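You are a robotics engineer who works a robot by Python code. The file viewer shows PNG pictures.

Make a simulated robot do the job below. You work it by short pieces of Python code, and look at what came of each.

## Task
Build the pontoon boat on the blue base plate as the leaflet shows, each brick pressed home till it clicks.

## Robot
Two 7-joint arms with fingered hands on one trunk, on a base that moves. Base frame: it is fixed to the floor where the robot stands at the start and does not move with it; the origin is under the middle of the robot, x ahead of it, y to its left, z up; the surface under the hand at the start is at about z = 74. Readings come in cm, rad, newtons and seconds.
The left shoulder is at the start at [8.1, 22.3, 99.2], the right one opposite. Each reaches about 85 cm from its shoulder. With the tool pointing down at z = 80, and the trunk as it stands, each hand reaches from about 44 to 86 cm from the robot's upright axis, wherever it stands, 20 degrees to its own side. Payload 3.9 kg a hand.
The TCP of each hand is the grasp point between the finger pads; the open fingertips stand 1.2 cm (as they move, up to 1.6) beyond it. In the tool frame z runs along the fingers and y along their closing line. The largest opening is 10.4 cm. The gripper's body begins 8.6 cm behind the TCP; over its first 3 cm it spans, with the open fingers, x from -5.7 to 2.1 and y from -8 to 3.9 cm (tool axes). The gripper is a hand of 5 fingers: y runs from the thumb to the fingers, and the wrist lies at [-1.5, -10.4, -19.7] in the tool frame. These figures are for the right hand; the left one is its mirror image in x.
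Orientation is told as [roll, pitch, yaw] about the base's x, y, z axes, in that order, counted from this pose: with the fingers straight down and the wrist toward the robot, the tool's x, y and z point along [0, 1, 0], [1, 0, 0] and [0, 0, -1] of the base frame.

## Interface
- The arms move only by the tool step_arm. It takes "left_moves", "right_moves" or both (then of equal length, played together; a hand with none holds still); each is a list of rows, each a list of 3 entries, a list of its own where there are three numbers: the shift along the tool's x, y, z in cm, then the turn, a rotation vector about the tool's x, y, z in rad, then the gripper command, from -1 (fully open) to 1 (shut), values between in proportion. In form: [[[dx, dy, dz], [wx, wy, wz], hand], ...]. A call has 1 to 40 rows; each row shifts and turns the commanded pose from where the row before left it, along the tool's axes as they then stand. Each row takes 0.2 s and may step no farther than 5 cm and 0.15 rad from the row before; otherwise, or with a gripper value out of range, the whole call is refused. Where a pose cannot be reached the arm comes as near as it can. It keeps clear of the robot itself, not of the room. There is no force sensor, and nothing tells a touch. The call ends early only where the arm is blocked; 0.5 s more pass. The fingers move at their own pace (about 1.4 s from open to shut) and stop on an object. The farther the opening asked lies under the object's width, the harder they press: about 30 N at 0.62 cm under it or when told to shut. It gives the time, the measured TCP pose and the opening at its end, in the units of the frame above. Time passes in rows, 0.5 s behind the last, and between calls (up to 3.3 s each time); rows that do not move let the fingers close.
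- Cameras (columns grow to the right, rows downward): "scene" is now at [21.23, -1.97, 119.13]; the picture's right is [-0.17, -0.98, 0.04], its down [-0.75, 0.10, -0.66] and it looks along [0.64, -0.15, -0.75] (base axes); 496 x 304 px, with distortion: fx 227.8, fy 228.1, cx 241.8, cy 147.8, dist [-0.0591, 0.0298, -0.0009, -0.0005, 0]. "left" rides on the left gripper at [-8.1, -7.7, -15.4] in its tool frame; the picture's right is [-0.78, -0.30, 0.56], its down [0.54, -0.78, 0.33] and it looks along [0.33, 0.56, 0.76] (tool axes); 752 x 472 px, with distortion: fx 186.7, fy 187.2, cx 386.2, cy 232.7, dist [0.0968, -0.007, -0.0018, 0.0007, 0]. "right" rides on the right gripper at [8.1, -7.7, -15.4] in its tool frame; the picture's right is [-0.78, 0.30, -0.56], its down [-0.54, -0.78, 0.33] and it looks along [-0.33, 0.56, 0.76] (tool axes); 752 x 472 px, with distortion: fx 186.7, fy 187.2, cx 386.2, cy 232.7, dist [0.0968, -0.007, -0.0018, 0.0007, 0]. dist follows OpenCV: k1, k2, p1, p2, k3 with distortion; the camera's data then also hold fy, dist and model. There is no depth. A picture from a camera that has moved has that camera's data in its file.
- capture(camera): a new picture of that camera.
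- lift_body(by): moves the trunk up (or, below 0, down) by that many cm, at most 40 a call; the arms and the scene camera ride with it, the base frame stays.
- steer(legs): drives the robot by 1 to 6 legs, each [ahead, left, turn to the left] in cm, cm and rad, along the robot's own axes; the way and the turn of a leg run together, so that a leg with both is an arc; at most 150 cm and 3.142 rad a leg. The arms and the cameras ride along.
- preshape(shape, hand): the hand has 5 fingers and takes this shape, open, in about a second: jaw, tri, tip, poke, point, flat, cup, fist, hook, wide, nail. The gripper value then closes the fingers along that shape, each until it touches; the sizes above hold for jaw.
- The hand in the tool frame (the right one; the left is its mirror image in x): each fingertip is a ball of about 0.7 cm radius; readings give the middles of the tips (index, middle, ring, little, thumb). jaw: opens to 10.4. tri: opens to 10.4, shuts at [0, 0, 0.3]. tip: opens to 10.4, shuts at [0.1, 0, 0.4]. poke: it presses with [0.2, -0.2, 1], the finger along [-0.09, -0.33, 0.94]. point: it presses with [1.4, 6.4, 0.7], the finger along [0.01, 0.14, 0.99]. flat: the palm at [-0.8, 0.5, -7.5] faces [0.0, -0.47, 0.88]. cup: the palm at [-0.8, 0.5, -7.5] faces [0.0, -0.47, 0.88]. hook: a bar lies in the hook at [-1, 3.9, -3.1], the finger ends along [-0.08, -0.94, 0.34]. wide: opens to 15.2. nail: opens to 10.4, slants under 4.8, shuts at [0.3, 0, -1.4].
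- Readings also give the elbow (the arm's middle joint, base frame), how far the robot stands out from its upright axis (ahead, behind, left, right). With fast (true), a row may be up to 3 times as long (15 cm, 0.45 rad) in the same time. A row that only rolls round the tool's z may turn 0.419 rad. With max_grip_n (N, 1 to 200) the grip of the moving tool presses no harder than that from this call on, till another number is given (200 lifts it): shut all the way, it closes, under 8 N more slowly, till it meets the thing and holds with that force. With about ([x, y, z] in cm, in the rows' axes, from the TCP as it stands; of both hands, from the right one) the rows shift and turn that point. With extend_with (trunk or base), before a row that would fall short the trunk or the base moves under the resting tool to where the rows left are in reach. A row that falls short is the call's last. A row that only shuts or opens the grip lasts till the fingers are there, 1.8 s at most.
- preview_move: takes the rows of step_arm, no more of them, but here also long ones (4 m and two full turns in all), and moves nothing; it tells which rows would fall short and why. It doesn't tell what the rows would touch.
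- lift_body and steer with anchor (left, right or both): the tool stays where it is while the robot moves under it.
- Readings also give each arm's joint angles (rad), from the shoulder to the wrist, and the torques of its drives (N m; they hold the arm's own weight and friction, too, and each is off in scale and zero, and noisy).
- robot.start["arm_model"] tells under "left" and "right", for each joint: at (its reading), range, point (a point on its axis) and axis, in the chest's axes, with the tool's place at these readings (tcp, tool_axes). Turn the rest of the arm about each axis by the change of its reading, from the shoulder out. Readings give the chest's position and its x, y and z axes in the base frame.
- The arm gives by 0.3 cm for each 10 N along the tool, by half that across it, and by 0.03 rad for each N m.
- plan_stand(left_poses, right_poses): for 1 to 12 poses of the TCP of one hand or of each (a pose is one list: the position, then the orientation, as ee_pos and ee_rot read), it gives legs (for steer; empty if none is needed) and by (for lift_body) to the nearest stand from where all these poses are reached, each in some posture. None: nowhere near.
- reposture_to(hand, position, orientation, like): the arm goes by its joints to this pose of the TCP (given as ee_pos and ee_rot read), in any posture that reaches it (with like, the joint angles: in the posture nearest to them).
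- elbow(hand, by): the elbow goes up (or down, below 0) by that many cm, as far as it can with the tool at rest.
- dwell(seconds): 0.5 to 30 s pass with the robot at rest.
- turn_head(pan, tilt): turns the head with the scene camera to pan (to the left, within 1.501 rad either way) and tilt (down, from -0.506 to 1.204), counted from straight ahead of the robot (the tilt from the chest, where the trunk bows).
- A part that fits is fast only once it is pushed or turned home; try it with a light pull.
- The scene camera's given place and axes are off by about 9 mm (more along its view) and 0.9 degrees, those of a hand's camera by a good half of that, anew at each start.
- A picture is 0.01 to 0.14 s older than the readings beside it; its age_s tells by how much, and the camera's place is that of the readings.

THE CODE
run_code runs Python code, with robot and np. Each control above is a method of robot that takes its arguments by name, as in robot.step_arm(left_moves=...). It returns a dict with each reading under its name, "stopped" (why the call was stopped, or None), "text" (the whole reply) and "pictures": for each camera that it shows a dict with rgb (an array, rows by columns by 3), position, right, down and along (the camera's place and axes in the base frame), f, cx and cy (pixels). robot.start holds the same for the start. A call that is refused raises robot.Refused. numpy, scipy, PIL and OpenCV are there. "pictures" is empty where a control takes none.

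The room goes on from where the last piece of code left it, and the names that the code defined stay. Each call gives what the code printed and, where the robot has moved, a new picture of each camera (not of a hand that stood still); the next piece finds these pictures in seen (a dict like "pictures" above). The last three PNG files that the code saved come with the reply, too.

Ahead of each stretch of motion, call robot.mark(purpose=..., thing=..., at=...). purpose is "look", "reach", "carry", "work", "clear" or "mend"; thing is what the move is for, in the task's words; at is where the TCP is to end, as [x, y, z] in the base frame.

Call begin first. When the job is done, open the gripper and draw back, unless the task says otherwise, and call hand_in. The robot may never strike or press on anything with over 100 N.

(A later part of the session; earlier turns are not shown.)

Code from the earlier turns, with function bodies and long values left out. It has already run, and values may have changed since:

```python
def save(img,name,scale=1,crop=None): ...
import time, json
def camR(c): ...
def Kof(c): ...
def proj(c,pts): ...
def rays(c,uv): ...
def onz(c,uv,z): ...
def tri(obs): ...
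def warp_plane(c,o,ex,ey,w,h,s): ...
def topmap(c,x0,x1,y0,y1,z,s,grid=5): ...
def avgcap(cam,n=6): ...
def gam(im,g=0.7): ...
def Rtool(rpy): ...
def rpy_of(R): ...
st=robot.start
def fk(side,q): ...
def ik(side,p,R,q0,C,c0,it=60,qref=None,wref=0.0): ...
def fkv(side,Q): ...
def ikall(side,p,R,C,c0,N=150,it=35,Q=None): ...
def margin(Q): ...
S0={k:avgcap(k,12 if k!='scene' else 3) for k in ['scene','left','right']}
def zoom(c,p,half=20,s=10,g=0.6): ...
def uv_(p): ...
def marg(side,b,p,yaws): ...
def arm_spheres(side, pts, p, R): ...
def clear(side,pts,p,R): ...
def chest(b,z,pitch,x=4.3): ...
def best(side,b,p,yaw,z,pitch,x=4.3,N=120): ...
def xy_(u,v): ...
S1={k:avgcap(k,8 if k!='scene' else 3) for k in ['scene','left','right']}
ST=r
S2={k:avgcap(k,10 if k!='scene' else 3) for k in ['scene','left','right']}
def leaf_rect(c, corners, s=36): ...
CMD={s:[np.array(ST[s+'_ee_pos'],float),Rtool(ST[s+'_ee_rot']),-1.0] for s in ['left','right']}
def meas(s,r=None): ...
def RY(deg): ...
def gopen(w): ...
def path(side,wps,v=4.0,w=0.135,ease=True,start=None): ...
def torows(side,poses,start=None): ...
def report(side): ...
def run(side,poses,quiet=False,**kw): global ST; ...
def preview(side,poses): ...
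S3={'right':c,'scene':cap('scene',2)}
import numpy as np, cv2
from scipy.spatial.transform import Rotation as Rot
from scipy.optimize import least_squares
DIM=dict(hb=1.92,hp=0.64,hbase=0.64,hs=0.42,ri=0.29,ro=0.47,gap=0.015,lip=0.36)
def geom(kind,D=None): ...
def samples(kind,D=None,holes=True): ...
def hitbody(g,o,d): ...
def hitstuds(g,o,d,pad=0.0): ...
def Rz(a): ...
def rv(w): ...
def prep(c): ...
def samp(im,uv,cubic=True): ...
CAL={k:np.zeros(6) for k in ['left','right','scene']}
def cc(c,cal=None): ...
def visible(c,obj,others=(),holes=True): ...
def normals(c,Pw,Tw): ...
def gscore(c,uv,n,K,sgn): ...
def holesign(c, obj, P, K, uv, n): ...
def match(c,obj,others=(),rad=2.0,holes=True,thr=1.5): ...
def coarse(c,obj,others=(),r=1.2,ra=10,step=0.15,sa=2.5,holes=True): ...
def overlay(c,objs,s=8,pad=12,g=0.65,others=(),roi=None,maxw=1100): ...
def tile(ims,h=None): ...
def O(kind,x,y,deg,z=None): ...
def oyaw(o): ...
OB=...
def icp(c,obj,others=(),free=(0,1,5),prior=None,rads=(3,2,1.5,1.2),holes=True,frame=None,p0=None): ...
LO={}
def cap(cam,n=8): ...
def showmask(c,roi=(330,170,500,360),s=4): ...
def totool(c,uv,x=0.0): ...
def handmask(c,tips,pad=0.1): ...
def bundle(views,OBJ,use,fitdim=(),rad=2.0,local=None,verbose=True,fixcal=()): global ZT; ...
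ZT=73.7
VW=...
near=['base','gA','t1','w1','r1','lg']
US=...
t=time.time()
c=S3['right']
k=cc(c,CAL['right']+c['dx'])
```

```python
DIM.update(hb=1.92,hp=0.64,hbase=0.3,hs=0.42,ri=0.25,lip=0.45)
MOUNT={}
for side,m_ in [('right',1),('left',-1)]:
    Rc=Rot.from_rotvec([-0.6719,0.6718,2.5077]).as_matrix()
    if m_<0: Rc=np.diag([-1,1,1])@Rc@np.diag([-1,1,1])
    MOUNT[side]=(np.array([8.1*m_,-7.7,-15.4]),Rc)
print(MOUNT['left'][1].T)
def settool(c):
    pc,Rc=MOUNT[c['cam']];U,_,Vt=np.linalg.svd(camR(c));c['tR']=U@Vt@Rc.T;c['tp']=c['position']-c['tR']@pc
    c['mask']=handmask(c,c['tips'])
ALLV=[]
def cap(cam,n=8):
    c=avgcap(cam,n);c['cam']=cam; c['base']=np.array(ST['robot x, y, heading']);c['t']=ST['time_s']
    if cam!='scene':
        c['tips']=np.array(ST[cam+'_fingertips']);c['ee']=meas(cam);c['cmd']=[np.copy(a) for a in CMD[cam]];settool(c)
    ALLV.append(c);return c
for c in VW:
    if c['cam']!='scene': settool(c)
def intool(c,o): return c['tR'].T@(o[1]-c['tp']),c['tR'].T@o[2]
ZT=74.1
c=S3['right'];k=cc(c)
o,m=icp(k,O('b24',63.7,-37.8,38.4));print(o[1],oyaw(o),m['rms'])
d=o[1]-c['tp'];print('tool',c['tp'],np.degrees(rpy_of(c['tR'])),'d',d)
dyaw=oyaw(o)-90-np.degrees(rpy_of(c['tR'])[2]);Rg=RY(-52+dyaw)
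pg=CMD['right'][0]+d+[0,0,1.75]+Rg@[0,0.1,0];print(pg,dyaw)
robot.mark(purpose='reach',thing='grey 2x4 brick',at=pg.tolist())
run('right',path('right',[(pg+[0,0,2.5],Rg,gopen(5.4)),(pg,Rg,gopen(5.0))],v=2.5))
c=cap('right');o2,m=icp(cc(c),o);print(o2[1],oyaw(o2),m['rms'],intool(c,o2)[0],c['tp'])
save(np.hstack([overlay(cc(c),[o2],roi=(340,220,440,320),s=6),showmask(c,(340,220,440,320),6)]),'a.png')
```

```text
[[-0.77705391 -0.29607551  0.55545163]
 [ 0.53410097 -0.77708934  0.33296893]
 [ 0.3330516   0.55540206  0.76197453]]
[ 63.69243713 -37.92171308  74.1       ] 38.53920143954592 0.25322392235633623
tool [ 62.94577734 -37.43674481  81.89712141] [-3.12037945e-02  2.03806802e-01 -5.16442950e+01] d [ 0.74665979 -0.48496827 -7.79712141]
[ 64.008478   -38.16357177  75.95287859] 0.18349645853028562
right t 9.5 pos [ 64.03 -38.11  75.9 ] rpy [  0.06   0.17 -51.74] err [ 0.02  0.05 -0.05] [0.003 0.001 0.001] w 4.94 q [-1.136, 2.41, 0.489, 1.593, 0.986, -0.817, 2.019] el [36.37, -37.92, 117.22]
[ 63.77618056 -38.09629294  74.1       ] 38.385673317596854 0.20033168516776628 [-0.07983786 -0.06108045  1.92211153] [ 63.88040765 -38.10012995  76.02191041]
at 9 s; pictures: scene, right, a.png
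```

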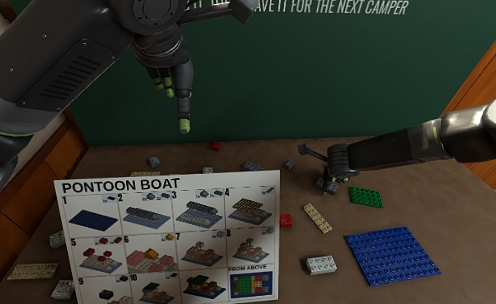

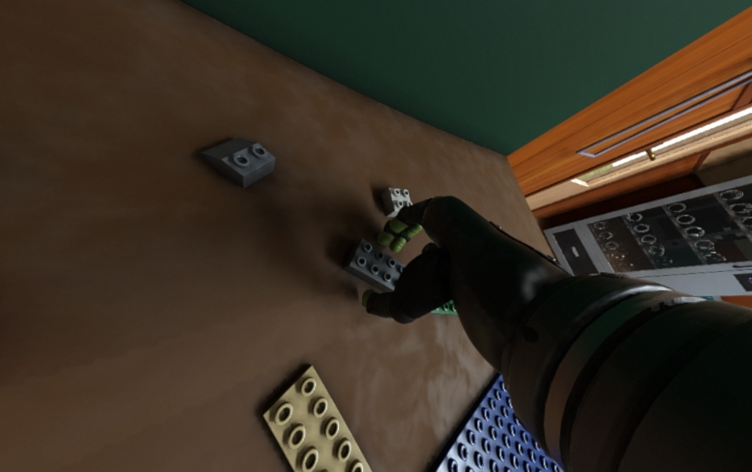

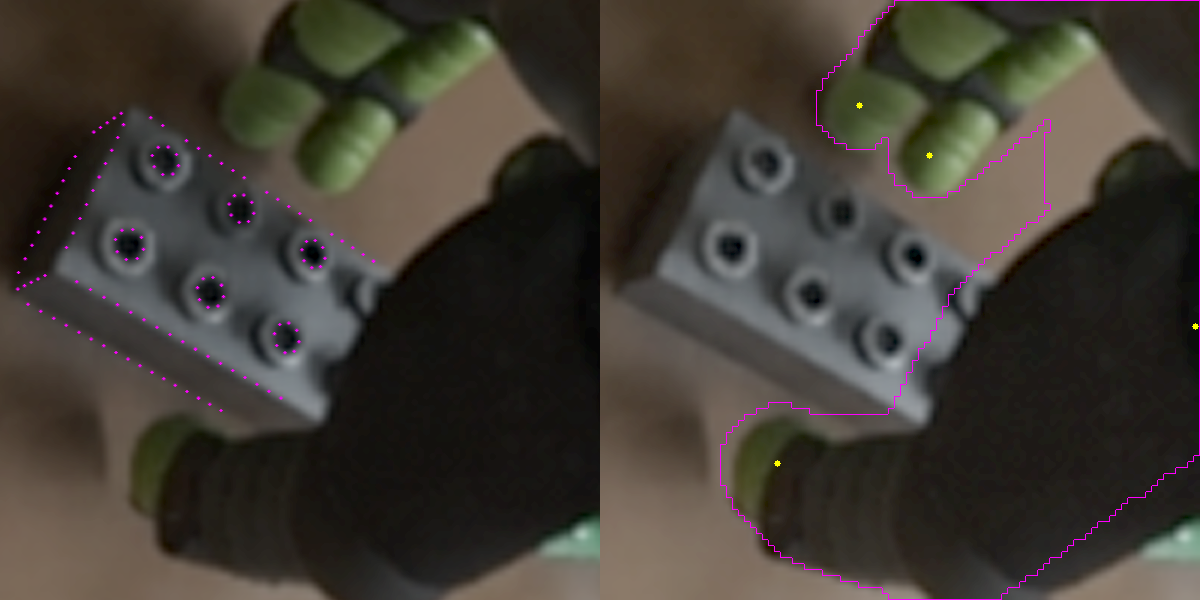

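```python
CG={'open':c}
def grip(side,g,**kw):
    return run(side,[(CMD[side][0],CMD[side][1],g)],**kw)
grip('right',1.0); print(ST['right_fingertips'])
c=cap('right');CG['shut']=c
o3,m=icp(cc(c),o2);print(o3[1],oyaw(o3),m['rms'],intool(c,o3)[0],c['tp'])
o4,m=icp(cc(c),o3,free=range(6),prior=[1,1,1,.05,.05,.1]);print(o4[1],oyaw(o4),m['rms'],intool(c,o4)[0],m['X'],m['sd'])
save(np.hstack([overlay(cc(c),[o3],roi=(340,220,440,320),s=6),showmask(c,(340,220,440,320),6)]),'a.png')
```

```text
right t 11.2 pos [ 64.04 -38.12  75.93] rpy [  0.06   0.17 -51.74] err [ 0.03  0.04 -0.02] [0.003 0.001 0.001] w 2.29 q [-1.136, 2.41, 0.489, 1.595, 0.984, -0.817, 2.019] el [36.37, -37.92, 117.22]
[[0.74, 1.87, 0.42], [-0.97, 1.86, 0.42], [-2.39, -0.68, -6.07], [-3.57, -0.76, -6.69], [0.07, -2.08, 0.34]]
[ 63.73823762 -38.13633108  74.1       ] 36.61248864714293 0.2653554350460849 [-0.13693171 -0.06522722  1.95623026] [ 63.88885505 -38.10721613  76.0560952 ]
[ 63.69803626 -38.20410855  74.05296853] 36.16917841682021 0.24422008837715423 [-0.21051751 -0.03685733  2.00315759] [-0.04020137 -0.06777747 -0.04703147 -0.0148088   0.01440138 -0.00770254] [0.05562786 0.10676062 0.14470072 0.02039759 0.02168821 0.01285745]
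at 11 s; pictures: scene, right, a.png
```

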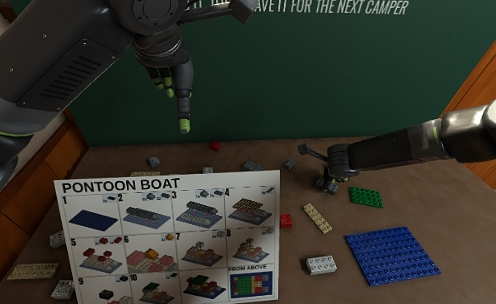

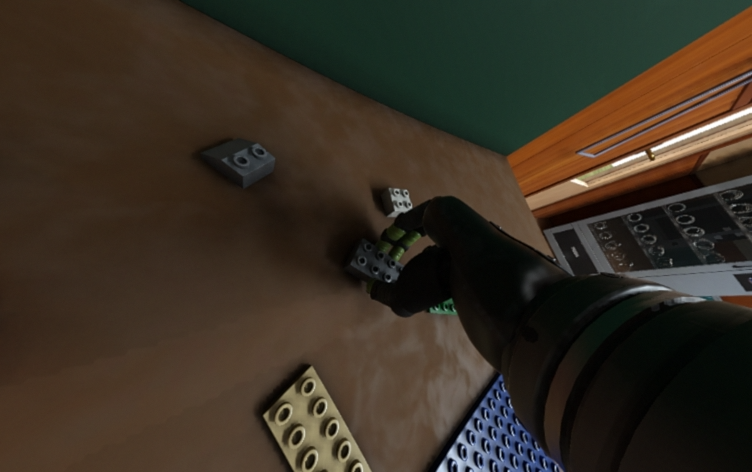

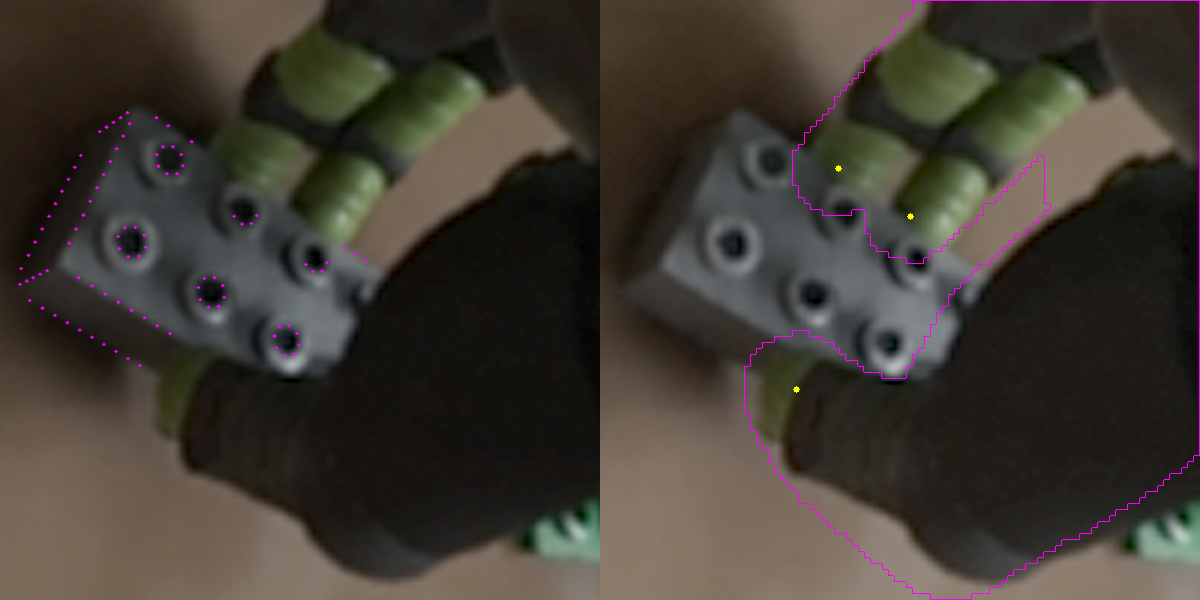

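```python
ims=[]
for c_,p_ in [(S2['right'],[92,15,75]),(S2['scene'],[92,15,75]),(S1['right'],[92,15,75]),(S2['left'],[92,15,75]),(S2['left'],[70,32.5,75])]:
    ims.append(zoom(cc(c_),p_,18,9,0.55))
top=np.hstack(ims)
res=[]
for a in range(0,360,15):
    s_=0;oo=[]
    for c_ in (S2['right'],S2['scene'],S1['right'],S2['left']):
        o,sc_=coarse(cc(c_),O('slope',91.6,14.8,a),r=0.9,ra=5,sa=5,holes=False);s_+=sc_;oo.append(o)
    res.append((s_,a,oo))
res.sort(key=lambda r:-r[0]);print([(round(r[0],2),r[1]) for r in res[:6]])
oo=res[0][2];print([np.round(o[1],1) for o in oo])
save(top,'a.png');save(tile([overlay(cc(c_),[o],s=9) for c_,o in zip((S2['right'],S2['scene'],S1['right'],S2['left']),oo)],320),'b.png')
```

```text
[(np.float64(10.74), 285), (np.float64(9.91), 300), (np.float64(9.83), 270), (np.float64(9.62), 15), (np.float64(9.56), 195), (np.float64(9.29), 210)]
[array([92.5, 14.8, 74.1]), array([92.5, 14.2, 74.1]), array([92.5, 14.6, 74.1]), array([92.5, 14.5, 74.1])]
at 11 s; pictures: a.png, b.png
```

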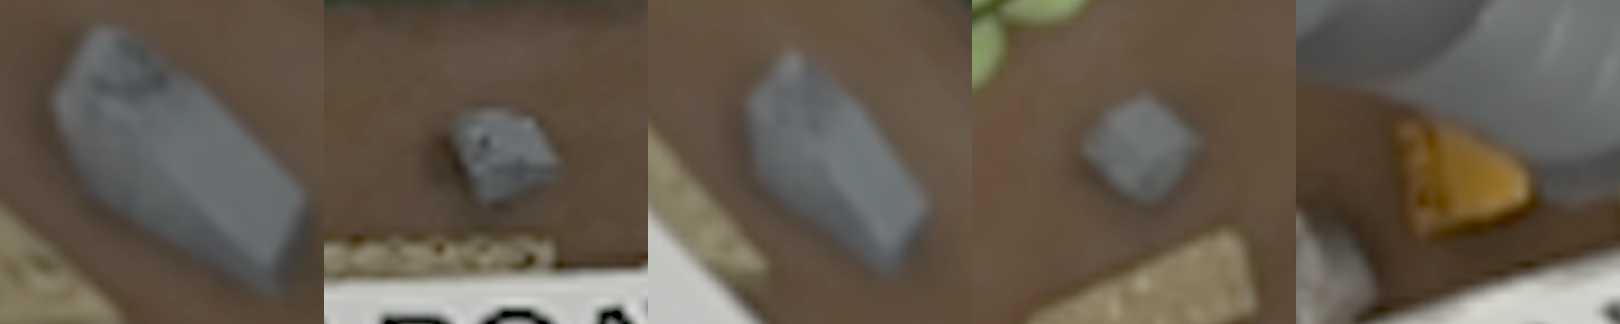

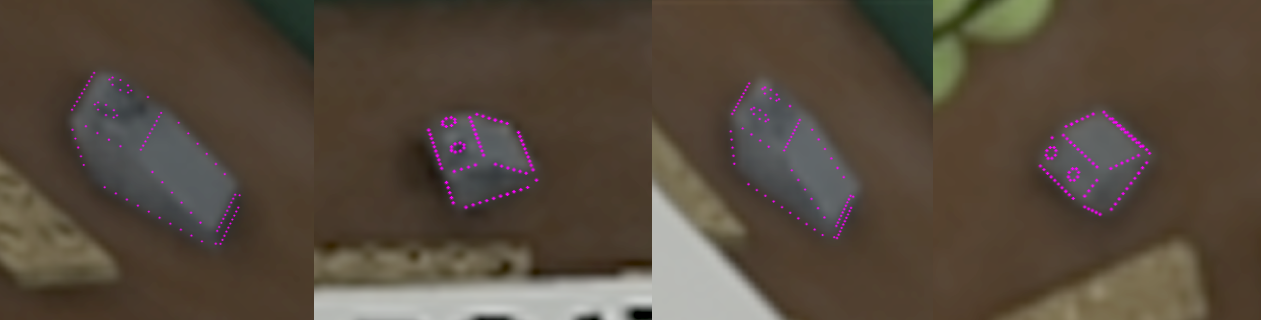

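```python
OB['s2']=O('slope',92.5,14.5,-75)
def seat(kind,col,row,z,rot=0,base=None):
    """centre col,row (cell index), z over plate top"""
    b=base or OB['base']
    return (kind,b[1]+b[2]@np.array([(col-5.5)*1.6,(row-3.5)*1.6,DIM['hbase']+z]),b[2]@Rz(np.radians(rot)))
def tool_for(o,H):
    R=o[2]@H[1].T;return o[1]-R@H[0],R
H=intool(c,o3);print(H)
tg=seat('b24',2.5,1.5,0)
p,R=tool_for(tg,H);print(p,np.degrees(rpy_of(R)))
R=RY(np.degrees(rpy_of(R)[2]))
p0=CMD['right'][0]
ps=path('right',[(p0+[-0.5,0,3.5],CMD['right'][1],1),(p+[1,0,4.5],R,1),(p+[0,0,1.3],R,1)])
if preview('right',ps):
    robot.mark(purpose='carry',thing='grey 2x4 brick',at=p.tolist())
    run('right',ps);print(ST['right_fingertips'])
    c=cap('right');cs=cap('scene',2)
    save(gam(c['rgb'],0.65),'a.png',5,(300,170,520,360))
```

```text
(array([-0.13693171, -0.06522722,  1.95623026]), array([[ 9.99553184e-01,  2.98880791e-02,  3.66504513e-04],
       [ 2.98889688e-02, -9.99549506e-01, -2.72654447e-03],
       [ 2.84848229e-04,  2.73628064e-03, -9.99996216e-01]]))
[ 37.14275933 -36.25968431  76.59022335] [2.09992403e-02 1.56219684e-01 1.71539612e+02]
21 rows: right hand would fall short: row 15, 16, 17, 18, 20 (row 15: joint 2, 7 at its end (1 is at the shoulder); short by 1.4 cm and 0.105 rad; another posture of the arm reaches the last pose; with extend_with the robot looks for a place from which the rows are in reach)
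right fingertips at the last pose, as now bent (base frame): [[35.0, -36.6, 77.5], [35.3, -34.9, 77.5], [38.2, -33.9, 84.0], [38.3, -32.7, 84.6], [39.1, -36.5, 77.6]]
at 11 s; pictures: scene
```

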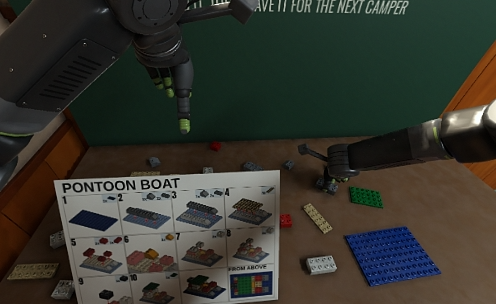

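```python
tg=seat('b24',2.5,1.5,0,180)
p,R=tool_for(tg,H);print(p,np.degrees(rpy_of(R)))
R=RY(np.degrees(rpy_of(R)[2]))
ps=path('right',[(p0+[-0.5,0,3.5],CMD['right'][1],1),(p+[1,0,4.5],R,1),(p+[0,0,1.3],R,1)])
if preview('right',ps):
    robot.mark(purpose='carry',thing='grey 2x4 brick',at=p.tolist())
    run('right',ps);print(ST['right_fingertips'])
    c=cap('right');cs=cap('scene',2)
    save(gam(c['rgb'],0.65),'a.png',5,(300,170,520,360))
```

```text
[ 37.32242668 -36.01098208  76.59022335] [ 0.02099924  0.15621968 -8.46038765]
10 rows: every row is in reach
right t 13.8 pos [ 37.21 -35.73  77.98] rpy [ 0.23  0.17 -8.42] err [-0.11  0.28  0.09] [0.004 0.002 0.001] w 2.28 q [0.264, 1.965, -1.07, 2.349, -0.024, -0.433, 1.787] el [10.16, -44.28, 121.62]
[[0.74, 1.87, 0.42], [-1.0, 1.81, 0.35], [-2.49, -0.41, -6.63], [-3.69, -0.59, -7.08], [-0.07, -2.03, 0.18]]
at 14 s; pictures: scene, right, a.png
```

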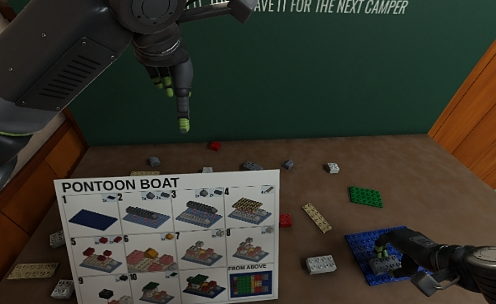

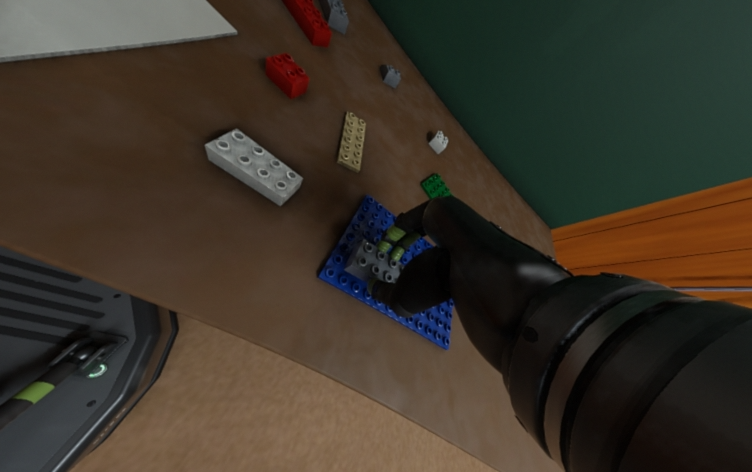

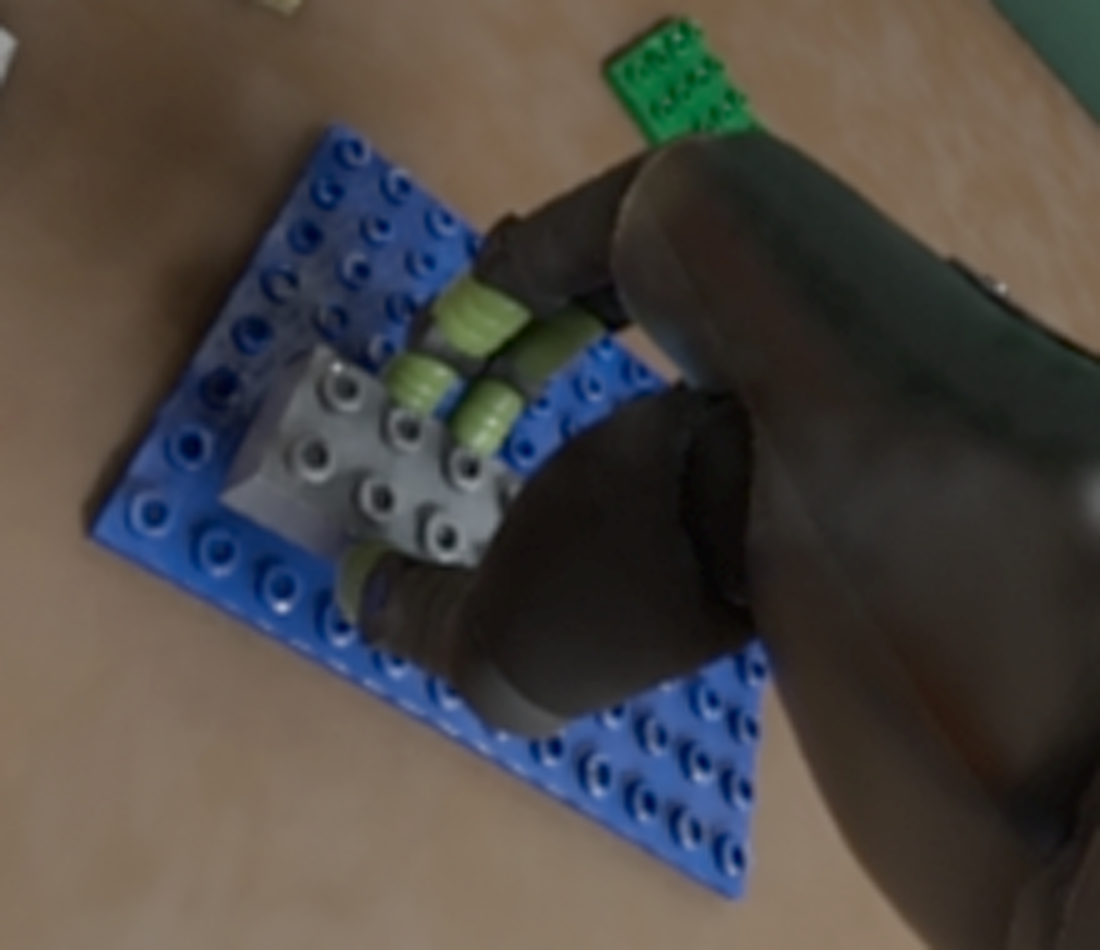

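```python
def fromtool(c,kind,H): return (kind,c['tp']+c['tR']@H[0],c['tR']@H[1])
def rel(tg,o):
    """offset of o from seat tg in plate axes (cm, deg)"""
    B=OB['base'][2];return np.round(B.T@(o[1]-tg[1]),3),np.round(np.degrees(B.T@Rot.from_matrix(o[2]@tg[2].T).as_rotvec()),2)
k=cc(c);ob=fromtool(c,'b24',H)
b,m=icp(k,O('base',39.53,-41.43,-100.2),[ob]);print(b[1],oyaw(b),m['rms'],len(m['w']))
b6,m=icp(k,b,[ob],free=range(6),prior=[1,1,1,.05,.05,.1]);print(b6[1],oyaw(b6),m['rms'],m['X'],m['sd'])
o6,m=icp(k,ob,free=range(6),prior=[1,1,.3,.3,.3,.3],frame=c['tR'],rads=(3,3,2,2,1.5,1.2));print(intool(c,o6)[0],m['rms'],m['X'],m['sd'])
print(rel(seat('b24',2.5,1.5,0,180,b),o6))
ks=cc(cs)
save(np.hstack([overlay(k,[o6,b],roi=(315,190,435,310),s=7),overlay(ks,[o6,b],roi=(335,215,455,335),s=7)]),'a.png')
save(gam(cs['rgb'],.6),'b.png',10,(340,220,440,304))
```

```text
[ 39.62725909 -41.46812951  74.1       ] -99.97923869374611 0.43494254993954834 384
[ 39.55981559 -41.38826907  74.39575767] -99.94705008734037 0.3770878532195361 [-0.0674435   0.07986043  0.29575767  0.00484436 -0.00640932  0.0005457 ] [0.01598657 0.01839641 0.03183686 0.00487536 0.00525037 0.00154257]
[-0.27835628 -0.08626272  1.88553132] 0.26375456163281413 [-0.14142456 -0.0210355  -0.07069894  0.00853801 -0.02902644 -0.00511768] [0.04924737 0.05852319 0.12527829 0.01843095 0.01519181 0.01028653]
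(array([-0.17 , -0.324,  1.832]), array([-0.35, -1.54,  0.26]))
at 14 s; pictures: a.png, b.png
```

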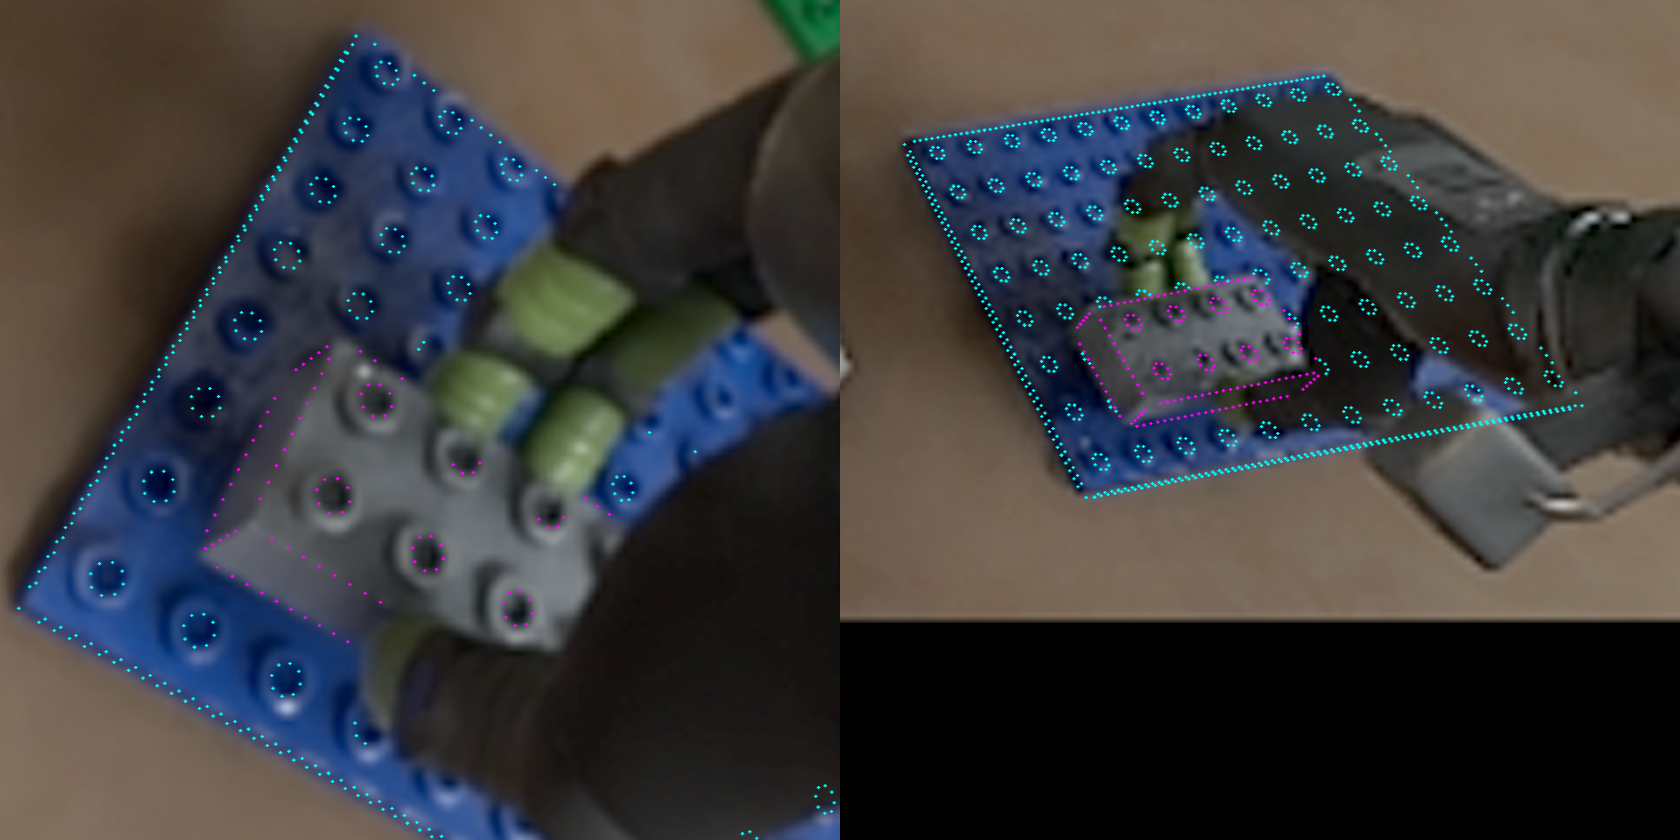

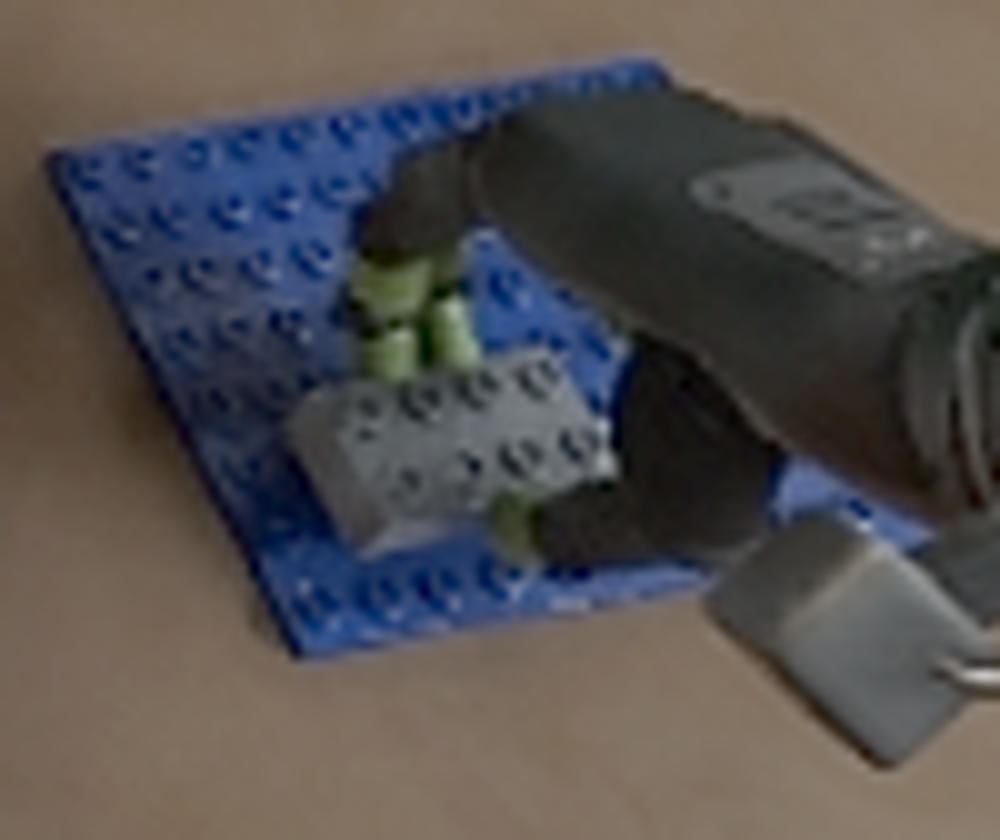

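```python
def raycast(kind,o,d,D):
    """returns t, label, az ; labels 0..6 body faces, 7 ring top, 8 outer wall, 9 hole wall, 10 hole floor ; rho = distance to nearest stud (top face)"""
    g=geom(kind,D);den=d@g['N'].T;num=g['d']-g['N']@o
    with np.errstate(divide='ignore',invalid='ignore'): tt=num/den
    ti=np.where(den<0,tt,-1e9);lab=ti.argmax(1);t0=ti.max(1);t1=np.where(den>0,tt,1e9).min(1)
    t=np.where(t0<t1,t0,np.inf);lab=np.where(t0<t1,lab,-1);nx=np.zeros((len(d),2));hh=np.zeros(len(d))
    s=g['studs'];lo=s[:,:2].min(0);hi=s[:,:2].max(0);h=g['h']
    ta=(h+D['hs']-o[2])/d[:,2];tb=(h-o[2])/d[:,2]
    qa=o[:2]+ta[:,None]*d[:,:2];qb=o[:2]+tb[:,None]*d[:,:2]
    cb=np.clip(np.round((qb-lo)/1.6)*1.6+lo,lo,hi);ca=np.clip(np.round((qa-lo)/1.6)*1.6+lo,lo,hi)
    top=lab==(3 if kind=='slope' else 2);nx[top]=(qb-cb)[top]
    for cen in (cb,ca):
        a=qa-cen;e=qb-qa;ra=np.linalg.norm(a,axis=1);A=(e*e).sum(1)+1e-12;B=(a*e).sum(1)
        ring=(ra<=D['ro'])&(ra>=D['ri'])&(ta<t);t[ring]=ta[ring];lab[ring]=7;nx[ring]=(a/np.maximum(ra,1e-6)[:,None])[ring]
        hole=(ra<D['ri'])&(ta<t);u=(-B+np.sqrt(np.maximum(B*B-A*(ra*ra-D['ri']**2),0)))/A
        t[hole]=ta[hole];lab[hole]=9;nx[hole]=((a+u[:,None]*e)/D['ri'])[hole];hh[hole]=np.minimum(u,1)[hole]
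        dis=B*B-A*(ra*ra-D['ro']**2);u=(-B-np.sqrt(np.maximum(dis,0)))/A;tw=ta+u*(tb-ta)
        w=(ra>D['ro'])&(dis>0)&(u>0)&(u<1)&(tw<t);t[w]=tw[w];lab[w]=8;nx[w]=((a+u[:,None]*e)/D['ro'])[w];hh[w]=u[w]
    return t,lab,nx,hh
class Synth:
    def __init__(s,k,obj,others=(),ss=3,pad=3,sig=0.6,extra=None):
        s.k=k;s.ss=ss;s.sig=sig;s.others=list(others);kind,p,R=obj;g=geom(kind)
        cor=np.array([[x,y,z] for x in(-g['a'],g['a']) for y in(-g['b'],g['b']) for z in(0,g['h']+.4)])@R.T+p
        uv=proj(k,cor);Hh,Ww=k['rgb'].shape[:2]
        lo=np.clip(np.floor(uv.min(0))-pad-3,0,[Ww,Hh]).astype(int);hi=np.clip(np.ceil(uv.max(0))+pad+4,0,[Ww,Hh]).astype(int);s.lo,s.hi=lo,hi
        s.w,s.h=hi-lo
        U,V=np.meshgrid(lo[0]+(np.arange(s.w*ss)+.5)/ss-.5,lo[1]+(np.arange(s.h*ss)+.5)/ss-.5)
        jit=np.random.default_rng(1).uniform(-.5,.5,U.shape+(2,))/ss
        s.d=rays_fast(k,(np.stack([U,V],-1)+jit).reshape(-1,2));s.I=k['rgb'][lo[1]:hi[1],lo[0]:hi[0]].astype(np.float32)
        s.to=np.full(len(s.d),np.inf)
        for k2,p2,R2 in others: s.to=np.minimum(s.to,raycast(k2,R2.T@(k['position']-p2),s.d@R2,DIM)[0])
        t,lab,_,_=raycast(kind,R.T@(k['position']-p),s.d@R,DIM)
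        own=s.down((t<s.to)&(lab>=0),0)>0.02;occ=s.down(np.isfinite(t)&(s.to<t),0)>0.02
        ker=cv2.getStructuringElement(cv2.MORPH_ELLIPSE,(2*pad-1,2*pad-1))
        M=cv2.dilate(own.astype(np.uint8),ker)>0;M&=~(cv2.dilate(occ.astype(np.uint8),np.ones((3,3)))>0)
        if k.get('mask') is not None: M&=~k['mask'][lo[1]:hi[1],lo[0]:hi[0]]
        if extra is not None: M&=~extra[lo[1]:hi[1],lo[0]:hi[0]]
        M[:1]=M[-1:]=False;M[:,:1]=M[:,-1:]=False;s.M=M
        yy,xx=np.nonzero(M);s.n=len(xx)
        if s.n<30: return
        x=(xx-xx.mean())/xx.std();y=(yy-yy.mean())/yy.std();s.lin=np.c_[np.ones_like(x),x,y]
        cell=7;nodes=np.unique(np.c_[xx//cell,yy//cell],axis=0)*cell+cell/2
        W=np.exp(-((xx[:,None]-nodes[:,0])**2+(yy[:,None]-nodes[:,1])**2)/(2*(cell*.7)**2));s.rbf=(W/W.sum(1)[:,None]).astype(np.float32)
        cell=14 if kind!='base' else 22;nodes=np.unique(np.c_[xx//cell,yy//cell],axis=0)*cell+cell/2
        W=np.exp(-((xx[:,None]-nodes[:,0])**2+(yy[:,None]-nodes[:,1])**2)/(2*(cell*.7)**2));s.rbf2=(W/W.sum(1)[:,None]).astype(np.float32)
        s.Y=s.I[M];s.W=np.ones(s.n)
        s.bgcols=None
    def down(s,a,sig=None):
        a=cv2.resize(a.reshape(s.h*s.ss,s.w*s.ss).astype(np.float32),(int(s.w),int(s.h)),interpolation=cv2.INTER_AREA)
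        sig=s.sig if sig is None else sig
        return cv2.GaussianBlur(a,(0,0),sig) if sig else a
    def basis(s,obj,D=None):
        D=D or DIM;kind,p,R=obj;t,lab,nx,hh=raycast(kind,R.T@(s.k['position']-p),s.d@R,D);lab=np.where(t<s.to,lab,-1);f=lambda a:s.down(a)[s.M][:,None]
        topi=3 if kind=='slope' else 2;bg=f(lab<0)
        if s.bgcols is None: s.bgcols=(bg*s.rbf).sum(0)>0.5;s.faces=[i for i in range(7) if i!=topi and (lab==i).sum()>3*s.ss**2]
        B=[bg*s.rbf[:,s.bgcols],f((lab==topi)|(lab==7))*s.rbf2]
        for i in s.faces: B.append(f(lab==i)*s.lin)
        rho=np.linalg.norm(nx,axis=1);ao=(lab==topi)*np.exp(-np.maximum(rho-D['ro'],0)/0.2);un=nx/np.maximum(rho,1e-6)[:,None]
        B+=[f(ao),f(ao*un[:,0]),f(ao*un[:,1]),f(lab==7)*s.lin,f(lab==8)*s.lin,f((lab==8)*nx[:,0]),f((lab==8)*nx[:,1]),f((lab==8)*hh),f(lab==9)*s.lin,f((lab==9)*hh)]
        return np.hstack(B)
    def solve(s,B,it=3):
        for i in range(it):
            Bw=B*s.W[:,None];A=Bw.T@B+1e-3*np.eye(B.shape[1]);C=np.linalg.solve(A,Bw.T@s.Y);r=s.Y-B@C;e=np.sqrt((r*r).mean(1))
            sc_=max(2.0*np.median(e),2.0);s.W=1/(1+(e/sc_)**2)
        s.Ai=np.linalg.inv(A);s.Bw=Bw;s.med=np.median(e);s.r=r;s.cost=np.log1p((e/5)**2).mean();return C,r
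    def normal_eq(s,f,x,eps):
        """f(x)->(obj,D)"""
        B=s.basis(*f(x));C,r=s.solve(B);J=[]
        for i in range(len(x)):
            e=np.zeros(len(x));e[i]=eps[i];j=(s.basis(*f(x+e))-s.basis(*f(x-e)))@C/(2*eps[i]);j=j-B@(s.Ai@(s.Bw.T@j));J.append(j)
        J=np.array(J);w=s.W/(max(s.med,1.0)**2*1.5*25)
        return np.einsum('inc,n,jnc->ij',J,w,J),np.einsum('inc,n,nc->i',J,w,r)
    def show(s,obj,z=6):
        B=s.basis(obj);C,r=s.solve(B);a=s.I.copy();a[s.M]=np.clip(B@C,0,255);a[~s.M]*=0.3
        return gam(cv2.resize(np.hstack([s.I,a]).astype(np.uint8),None,fx=z,fy=z,interpolation=cv2.INTER_CUBIC),0.65)
def rays_fast(c,uv):
    xd=(uv[:,0]-c['cx'])/c['f'];yd=(uv[:,1]-c['cy'])/c['fy'];k1,k2,p1,p2,k3=c['dist']
    rt=np.linspace(0,2.6,600);rd=rt*(1+k1*rt**2+k2*rt**4);x,y=xd,yd
    for i in range(3):
        r2=x*x+y*y if i else 0;xe=xd-(2*p1*x*y+p2*(r2+2*x*x) if i else 0);ye=yd-(p1*(r2+2*y*y)+2*p2*x*y if i else 0)
        r=np.hypot(xe,ye)+1e-9;q=np.interp(r,rd,rt)/r;x,y=xe*q,ye*q
    d=np.stack([x,y,np.ones_like(x)],1)@camR(c).T;return d/np.linalg.norm(d,axis=1)[:,None]
def sfit(k,obj,others=(),free=(0,1,5),prior=(5,5,5,1,1,1),frame=None,dims=(),it=5,ss=3,start=None,piv=None,**kw):
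    kind,p,R=obj;Fm=np.eye(3) if frame is None else frame;free=list(free);n=len(free)
    pv=R@np.array([0,0,geom(kind)['h']*0.7]) if piv is None else piv
    def f(y):
        x=np.zeros(6);x[free]=y[:n];Q=rv(Fm@x[3:])
        return (kind,p+Fm@x[:3]+pv-Q@pv,Q@R),{**DIM,**{a:DIM[a]+b for a,b in zip(dims,y[n:])}}
    y=np.zeros(n+len(dims))
    if start is not None:
        Q=start[2]@R.T;y[:n]=np.r_[Fm.T@(start[1]-p-pv+Q@pv),Fm.T@Rot.from_matrix(Q).as_rotvec()][free]
    S=Synth(k,f(y)[0],others,ss=ss,**kw)
    if S.n<30: return obj,None
    L=max(geom(kind)['a'],2);eps=np.r_[np.array([.04,.04,.05,.04/L,.04/L,.04/L])[free],[.04]*len(dims)];Pi=np.diag(1/np.r_[np.array(prior,float)[free],[.3]*len(dims)]**2)
    for i in range(it):
        A,b=S.normal_eq(f,y,eps);dy=np.linalg.solve(A+Pi,b-Pi@y)*1.3;y=y+dy
        if np.abs(dy/eps).max()<0.08: break
    S.y=y;S.sd=np.sqrt(np.diag(np.linalg.inv(A+Pi)));S.D=f(y)[1];S.A=A
    return f(y)[0],S
t=time.time()
k3=cc(S3['right']);ko=cc(CG['open'])
ims=[]
for kk,n,dims in [(k3,'gA',('hb','hs','ri','ro')),(ko,'gA',('hb','hs','ri','ro')),(k3,'s1',('hb','hs','ri','ro','lip')),(ko,'s1',('hb','hs','ri','ro','lip')),(k3,'t1',('hp','hs','ri','ro')),(k,'lg',('hb','hs','ri','ro')),(k,'r1',('hb','hs','ri','ro'))]:
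    o,_=icp(kk,O(OB[n][0],*OB[n][1][:2],oyaw(OB[n])));o,S=sfit(kk,o,free=(0,1,2,5),dims=dims,it=8)
    print(n,np.round(o[1],2),round(oyaw(o),1),{a:round(S.D[a],2) for a in dims},np.round(S.sd,3),round(S.med,1))
    D_=dict(DIM);DIM.update(S.D);ims.append(S.show(o));DIM.update(D_)
print(time.time()-t)
save(tile(ims[1:3],330),'a.png');save(tile(ims[4:6],380),'b.png')
```

```text
gA [ 63.71 -38.02  74.03] 38.5 {'hb': np.float64(1.73), 'hs': np.float64(0.52), 'ri': np.float64(0.28), 'ro': np.float64(0.45)} [0.003 0.009 0.03  0.001 0.026 0.017 0.007 0.01 ] 2.3
gA [ 63.79 -38.16  73.99] 38.6 {'hb': np.float64(1.89), 'hs': np.float64(0.45), 'ri': np.float64(0.28), 'ro': np.float64(0.46)} [0.004 0.013 0.023 0.002 0.02  0.013 0.006 0.008] 1.8
s1 [ 76.84 -30.56  74.05] 29.6 {'hb': np.float64(1.88), 'hs': np.float64(0.44), 'ri': np.float64(0.29), 'ro': np.float64(0.47), 'lip': np.float64(0.55)} [0.012 0.006 0.025 0.003 0.019 0.014 0.006 0.009 0.039] 0.9
s1 [ 76.99 -30.67  74.09] 29.4 {'hb': np.float64(1.92), 'hs': np.float64(0.39), 'ri': np.float64(0.28), 'ro': np.float64(0.47), 'lip': np.float64(0.67)} [0.008 0.004 0.014 0.002 0.012 0.006 0.003 0.005 0.019] 1.0
t1 [ 54.79 -28.8   73.98] 9.0 {'hp': np.float64(0.5), 'hs': np.float64(0.51), 'ri': np.float64(0.28), 'ro': np.float64(0.46)} [0.004 0.002 0.018 0.    0.021 0.015 0.002 0.004] 5.4
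lg [ 42.83 -22.16  74.  ] -101.7 {'hb': np.float64(1.96), 'hs': np.float64(0.4), 'ri': np.float64(0.29), 'ro': np.float64(0.42)} [0.006 0.003 0.013 0.001 0.01  0.009 0.005 0.006] 2.6
r1 [ 56.82 -19.2   74.12] -15.1 {'hb': np.float64(1.79), 'hs': np.float64(0.43), 'ri': np.float64(0.31), 'ro': np.float64(0.41)} [0.021 0.009 0.023 0.004 0.025 0.017 0.017 0.017] 1.3
39.37661409378052
at 14 s; pictures: a.png, b.png
```

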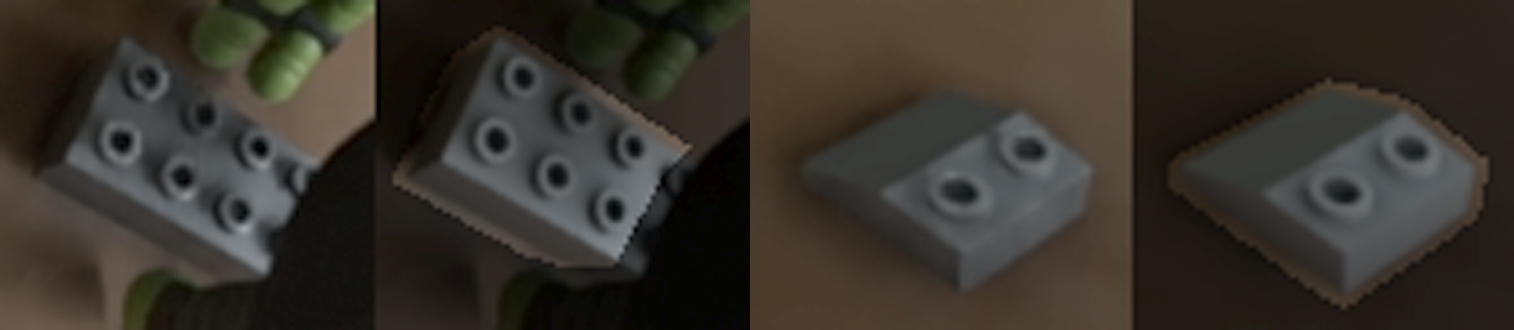

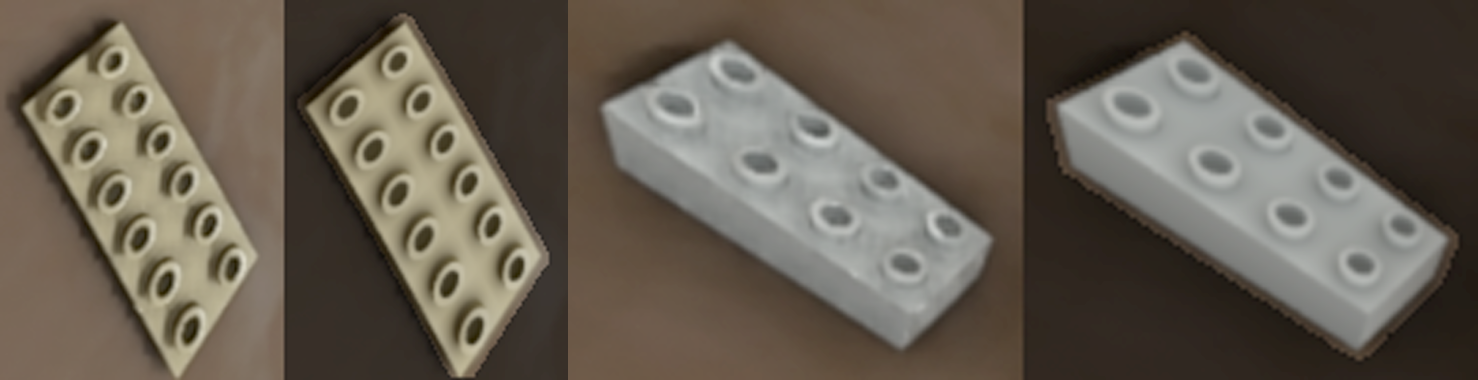

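```python
DIM.update(hb=1.92,hp=0.64,hs=0.44,ri=0.28,ro=0.46,lip=0.64,hbase=0.6);ZT=74.0
t=time.time()
b0=O('base',39.56,-41.39,-99.95)
b1,S=sfit(k,b0,[o6],free=(0,1,2,5),dims=('hbase',),ss=2,it=5);print(b1[1],oyaw(b1),S.D['hbase'],S.sd,S.med,time.time()-t)
b2,S2_=sfit(k3,b0,[],free=(0,1,2,5),dims=('hbase',),ss=2,it=6,start=icp(k3,b0,free=(0,1,2,5))[0]);print(b2[1],oyaw(b2),S2_.D['hbase'],S2_.sd,S2_.med)
b3,S3_=sfit(k,b1,[o6],free=range(6),ss=2,it=5);print(b3[1],oyaw(b3),S3_.y,S3_.sd)
oh,Sh=sfit(k,o6,free=range(6),prior=[1,1,.3,.1,.1,.3],frame=c['tR'],it=8);print(intool(c,oh)[0],Sh.sd,Sh.med)
print(rel(seat('b24',2.5,1.5,0,180,b3),oh))
kc=cc(CG['shut']);oc,Sc=sfit(kc,o3,free=(0,1,2,5),it=8);print(oc[1],intool(CG['shut'],oc)[0],Sc.sd)
save(S.show(b1,4),'a.png');save(Sh.show(oh,8),'b.png')
```

```text
[ 39.62446385 -41.44528986  73.96368072] -100.06813791386699 0.5661169855757409 [0.00554276 0.00851623 0.01806752 0.00058658 0.01696199] 4.251280259020765 5.290846109390259
[ 39.38404953 -41.42678822  73.99133914] -100.06177409339122 0.5969530654884585 [0.00362892 0.00264689 0.00661181 0.00024358 0.00622516] 7.192073910461749
[ 39.64525333 -41.47410551  73.91062532] -100.10626012290011 [ 0.01901968 -0.02770326 -0.0530606  -0.00264716 -0.00421468 -0.00066105] [0.00607323 0.00884577 0.01183254 0.00110389 0.00140658 0.00067584]
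[-0.27257026 -0.08924772  1.90809081] [0.01331325 0.01444047 0.02650678 0.00592656 0.00538357 0.00394315] 2.792261247350845
(array([-0.171, -0.354,  1.723]), array([-0.66, -0.98,  0.33]))
[ 63.7612869  -38.18468143  74.0315027 ] [-0.1488578  -0.01281623  2.02458054] [0.00408577 0.0134012  0.02035054 0.00182927]
at 14 s; pictures: a.png, b.png
```

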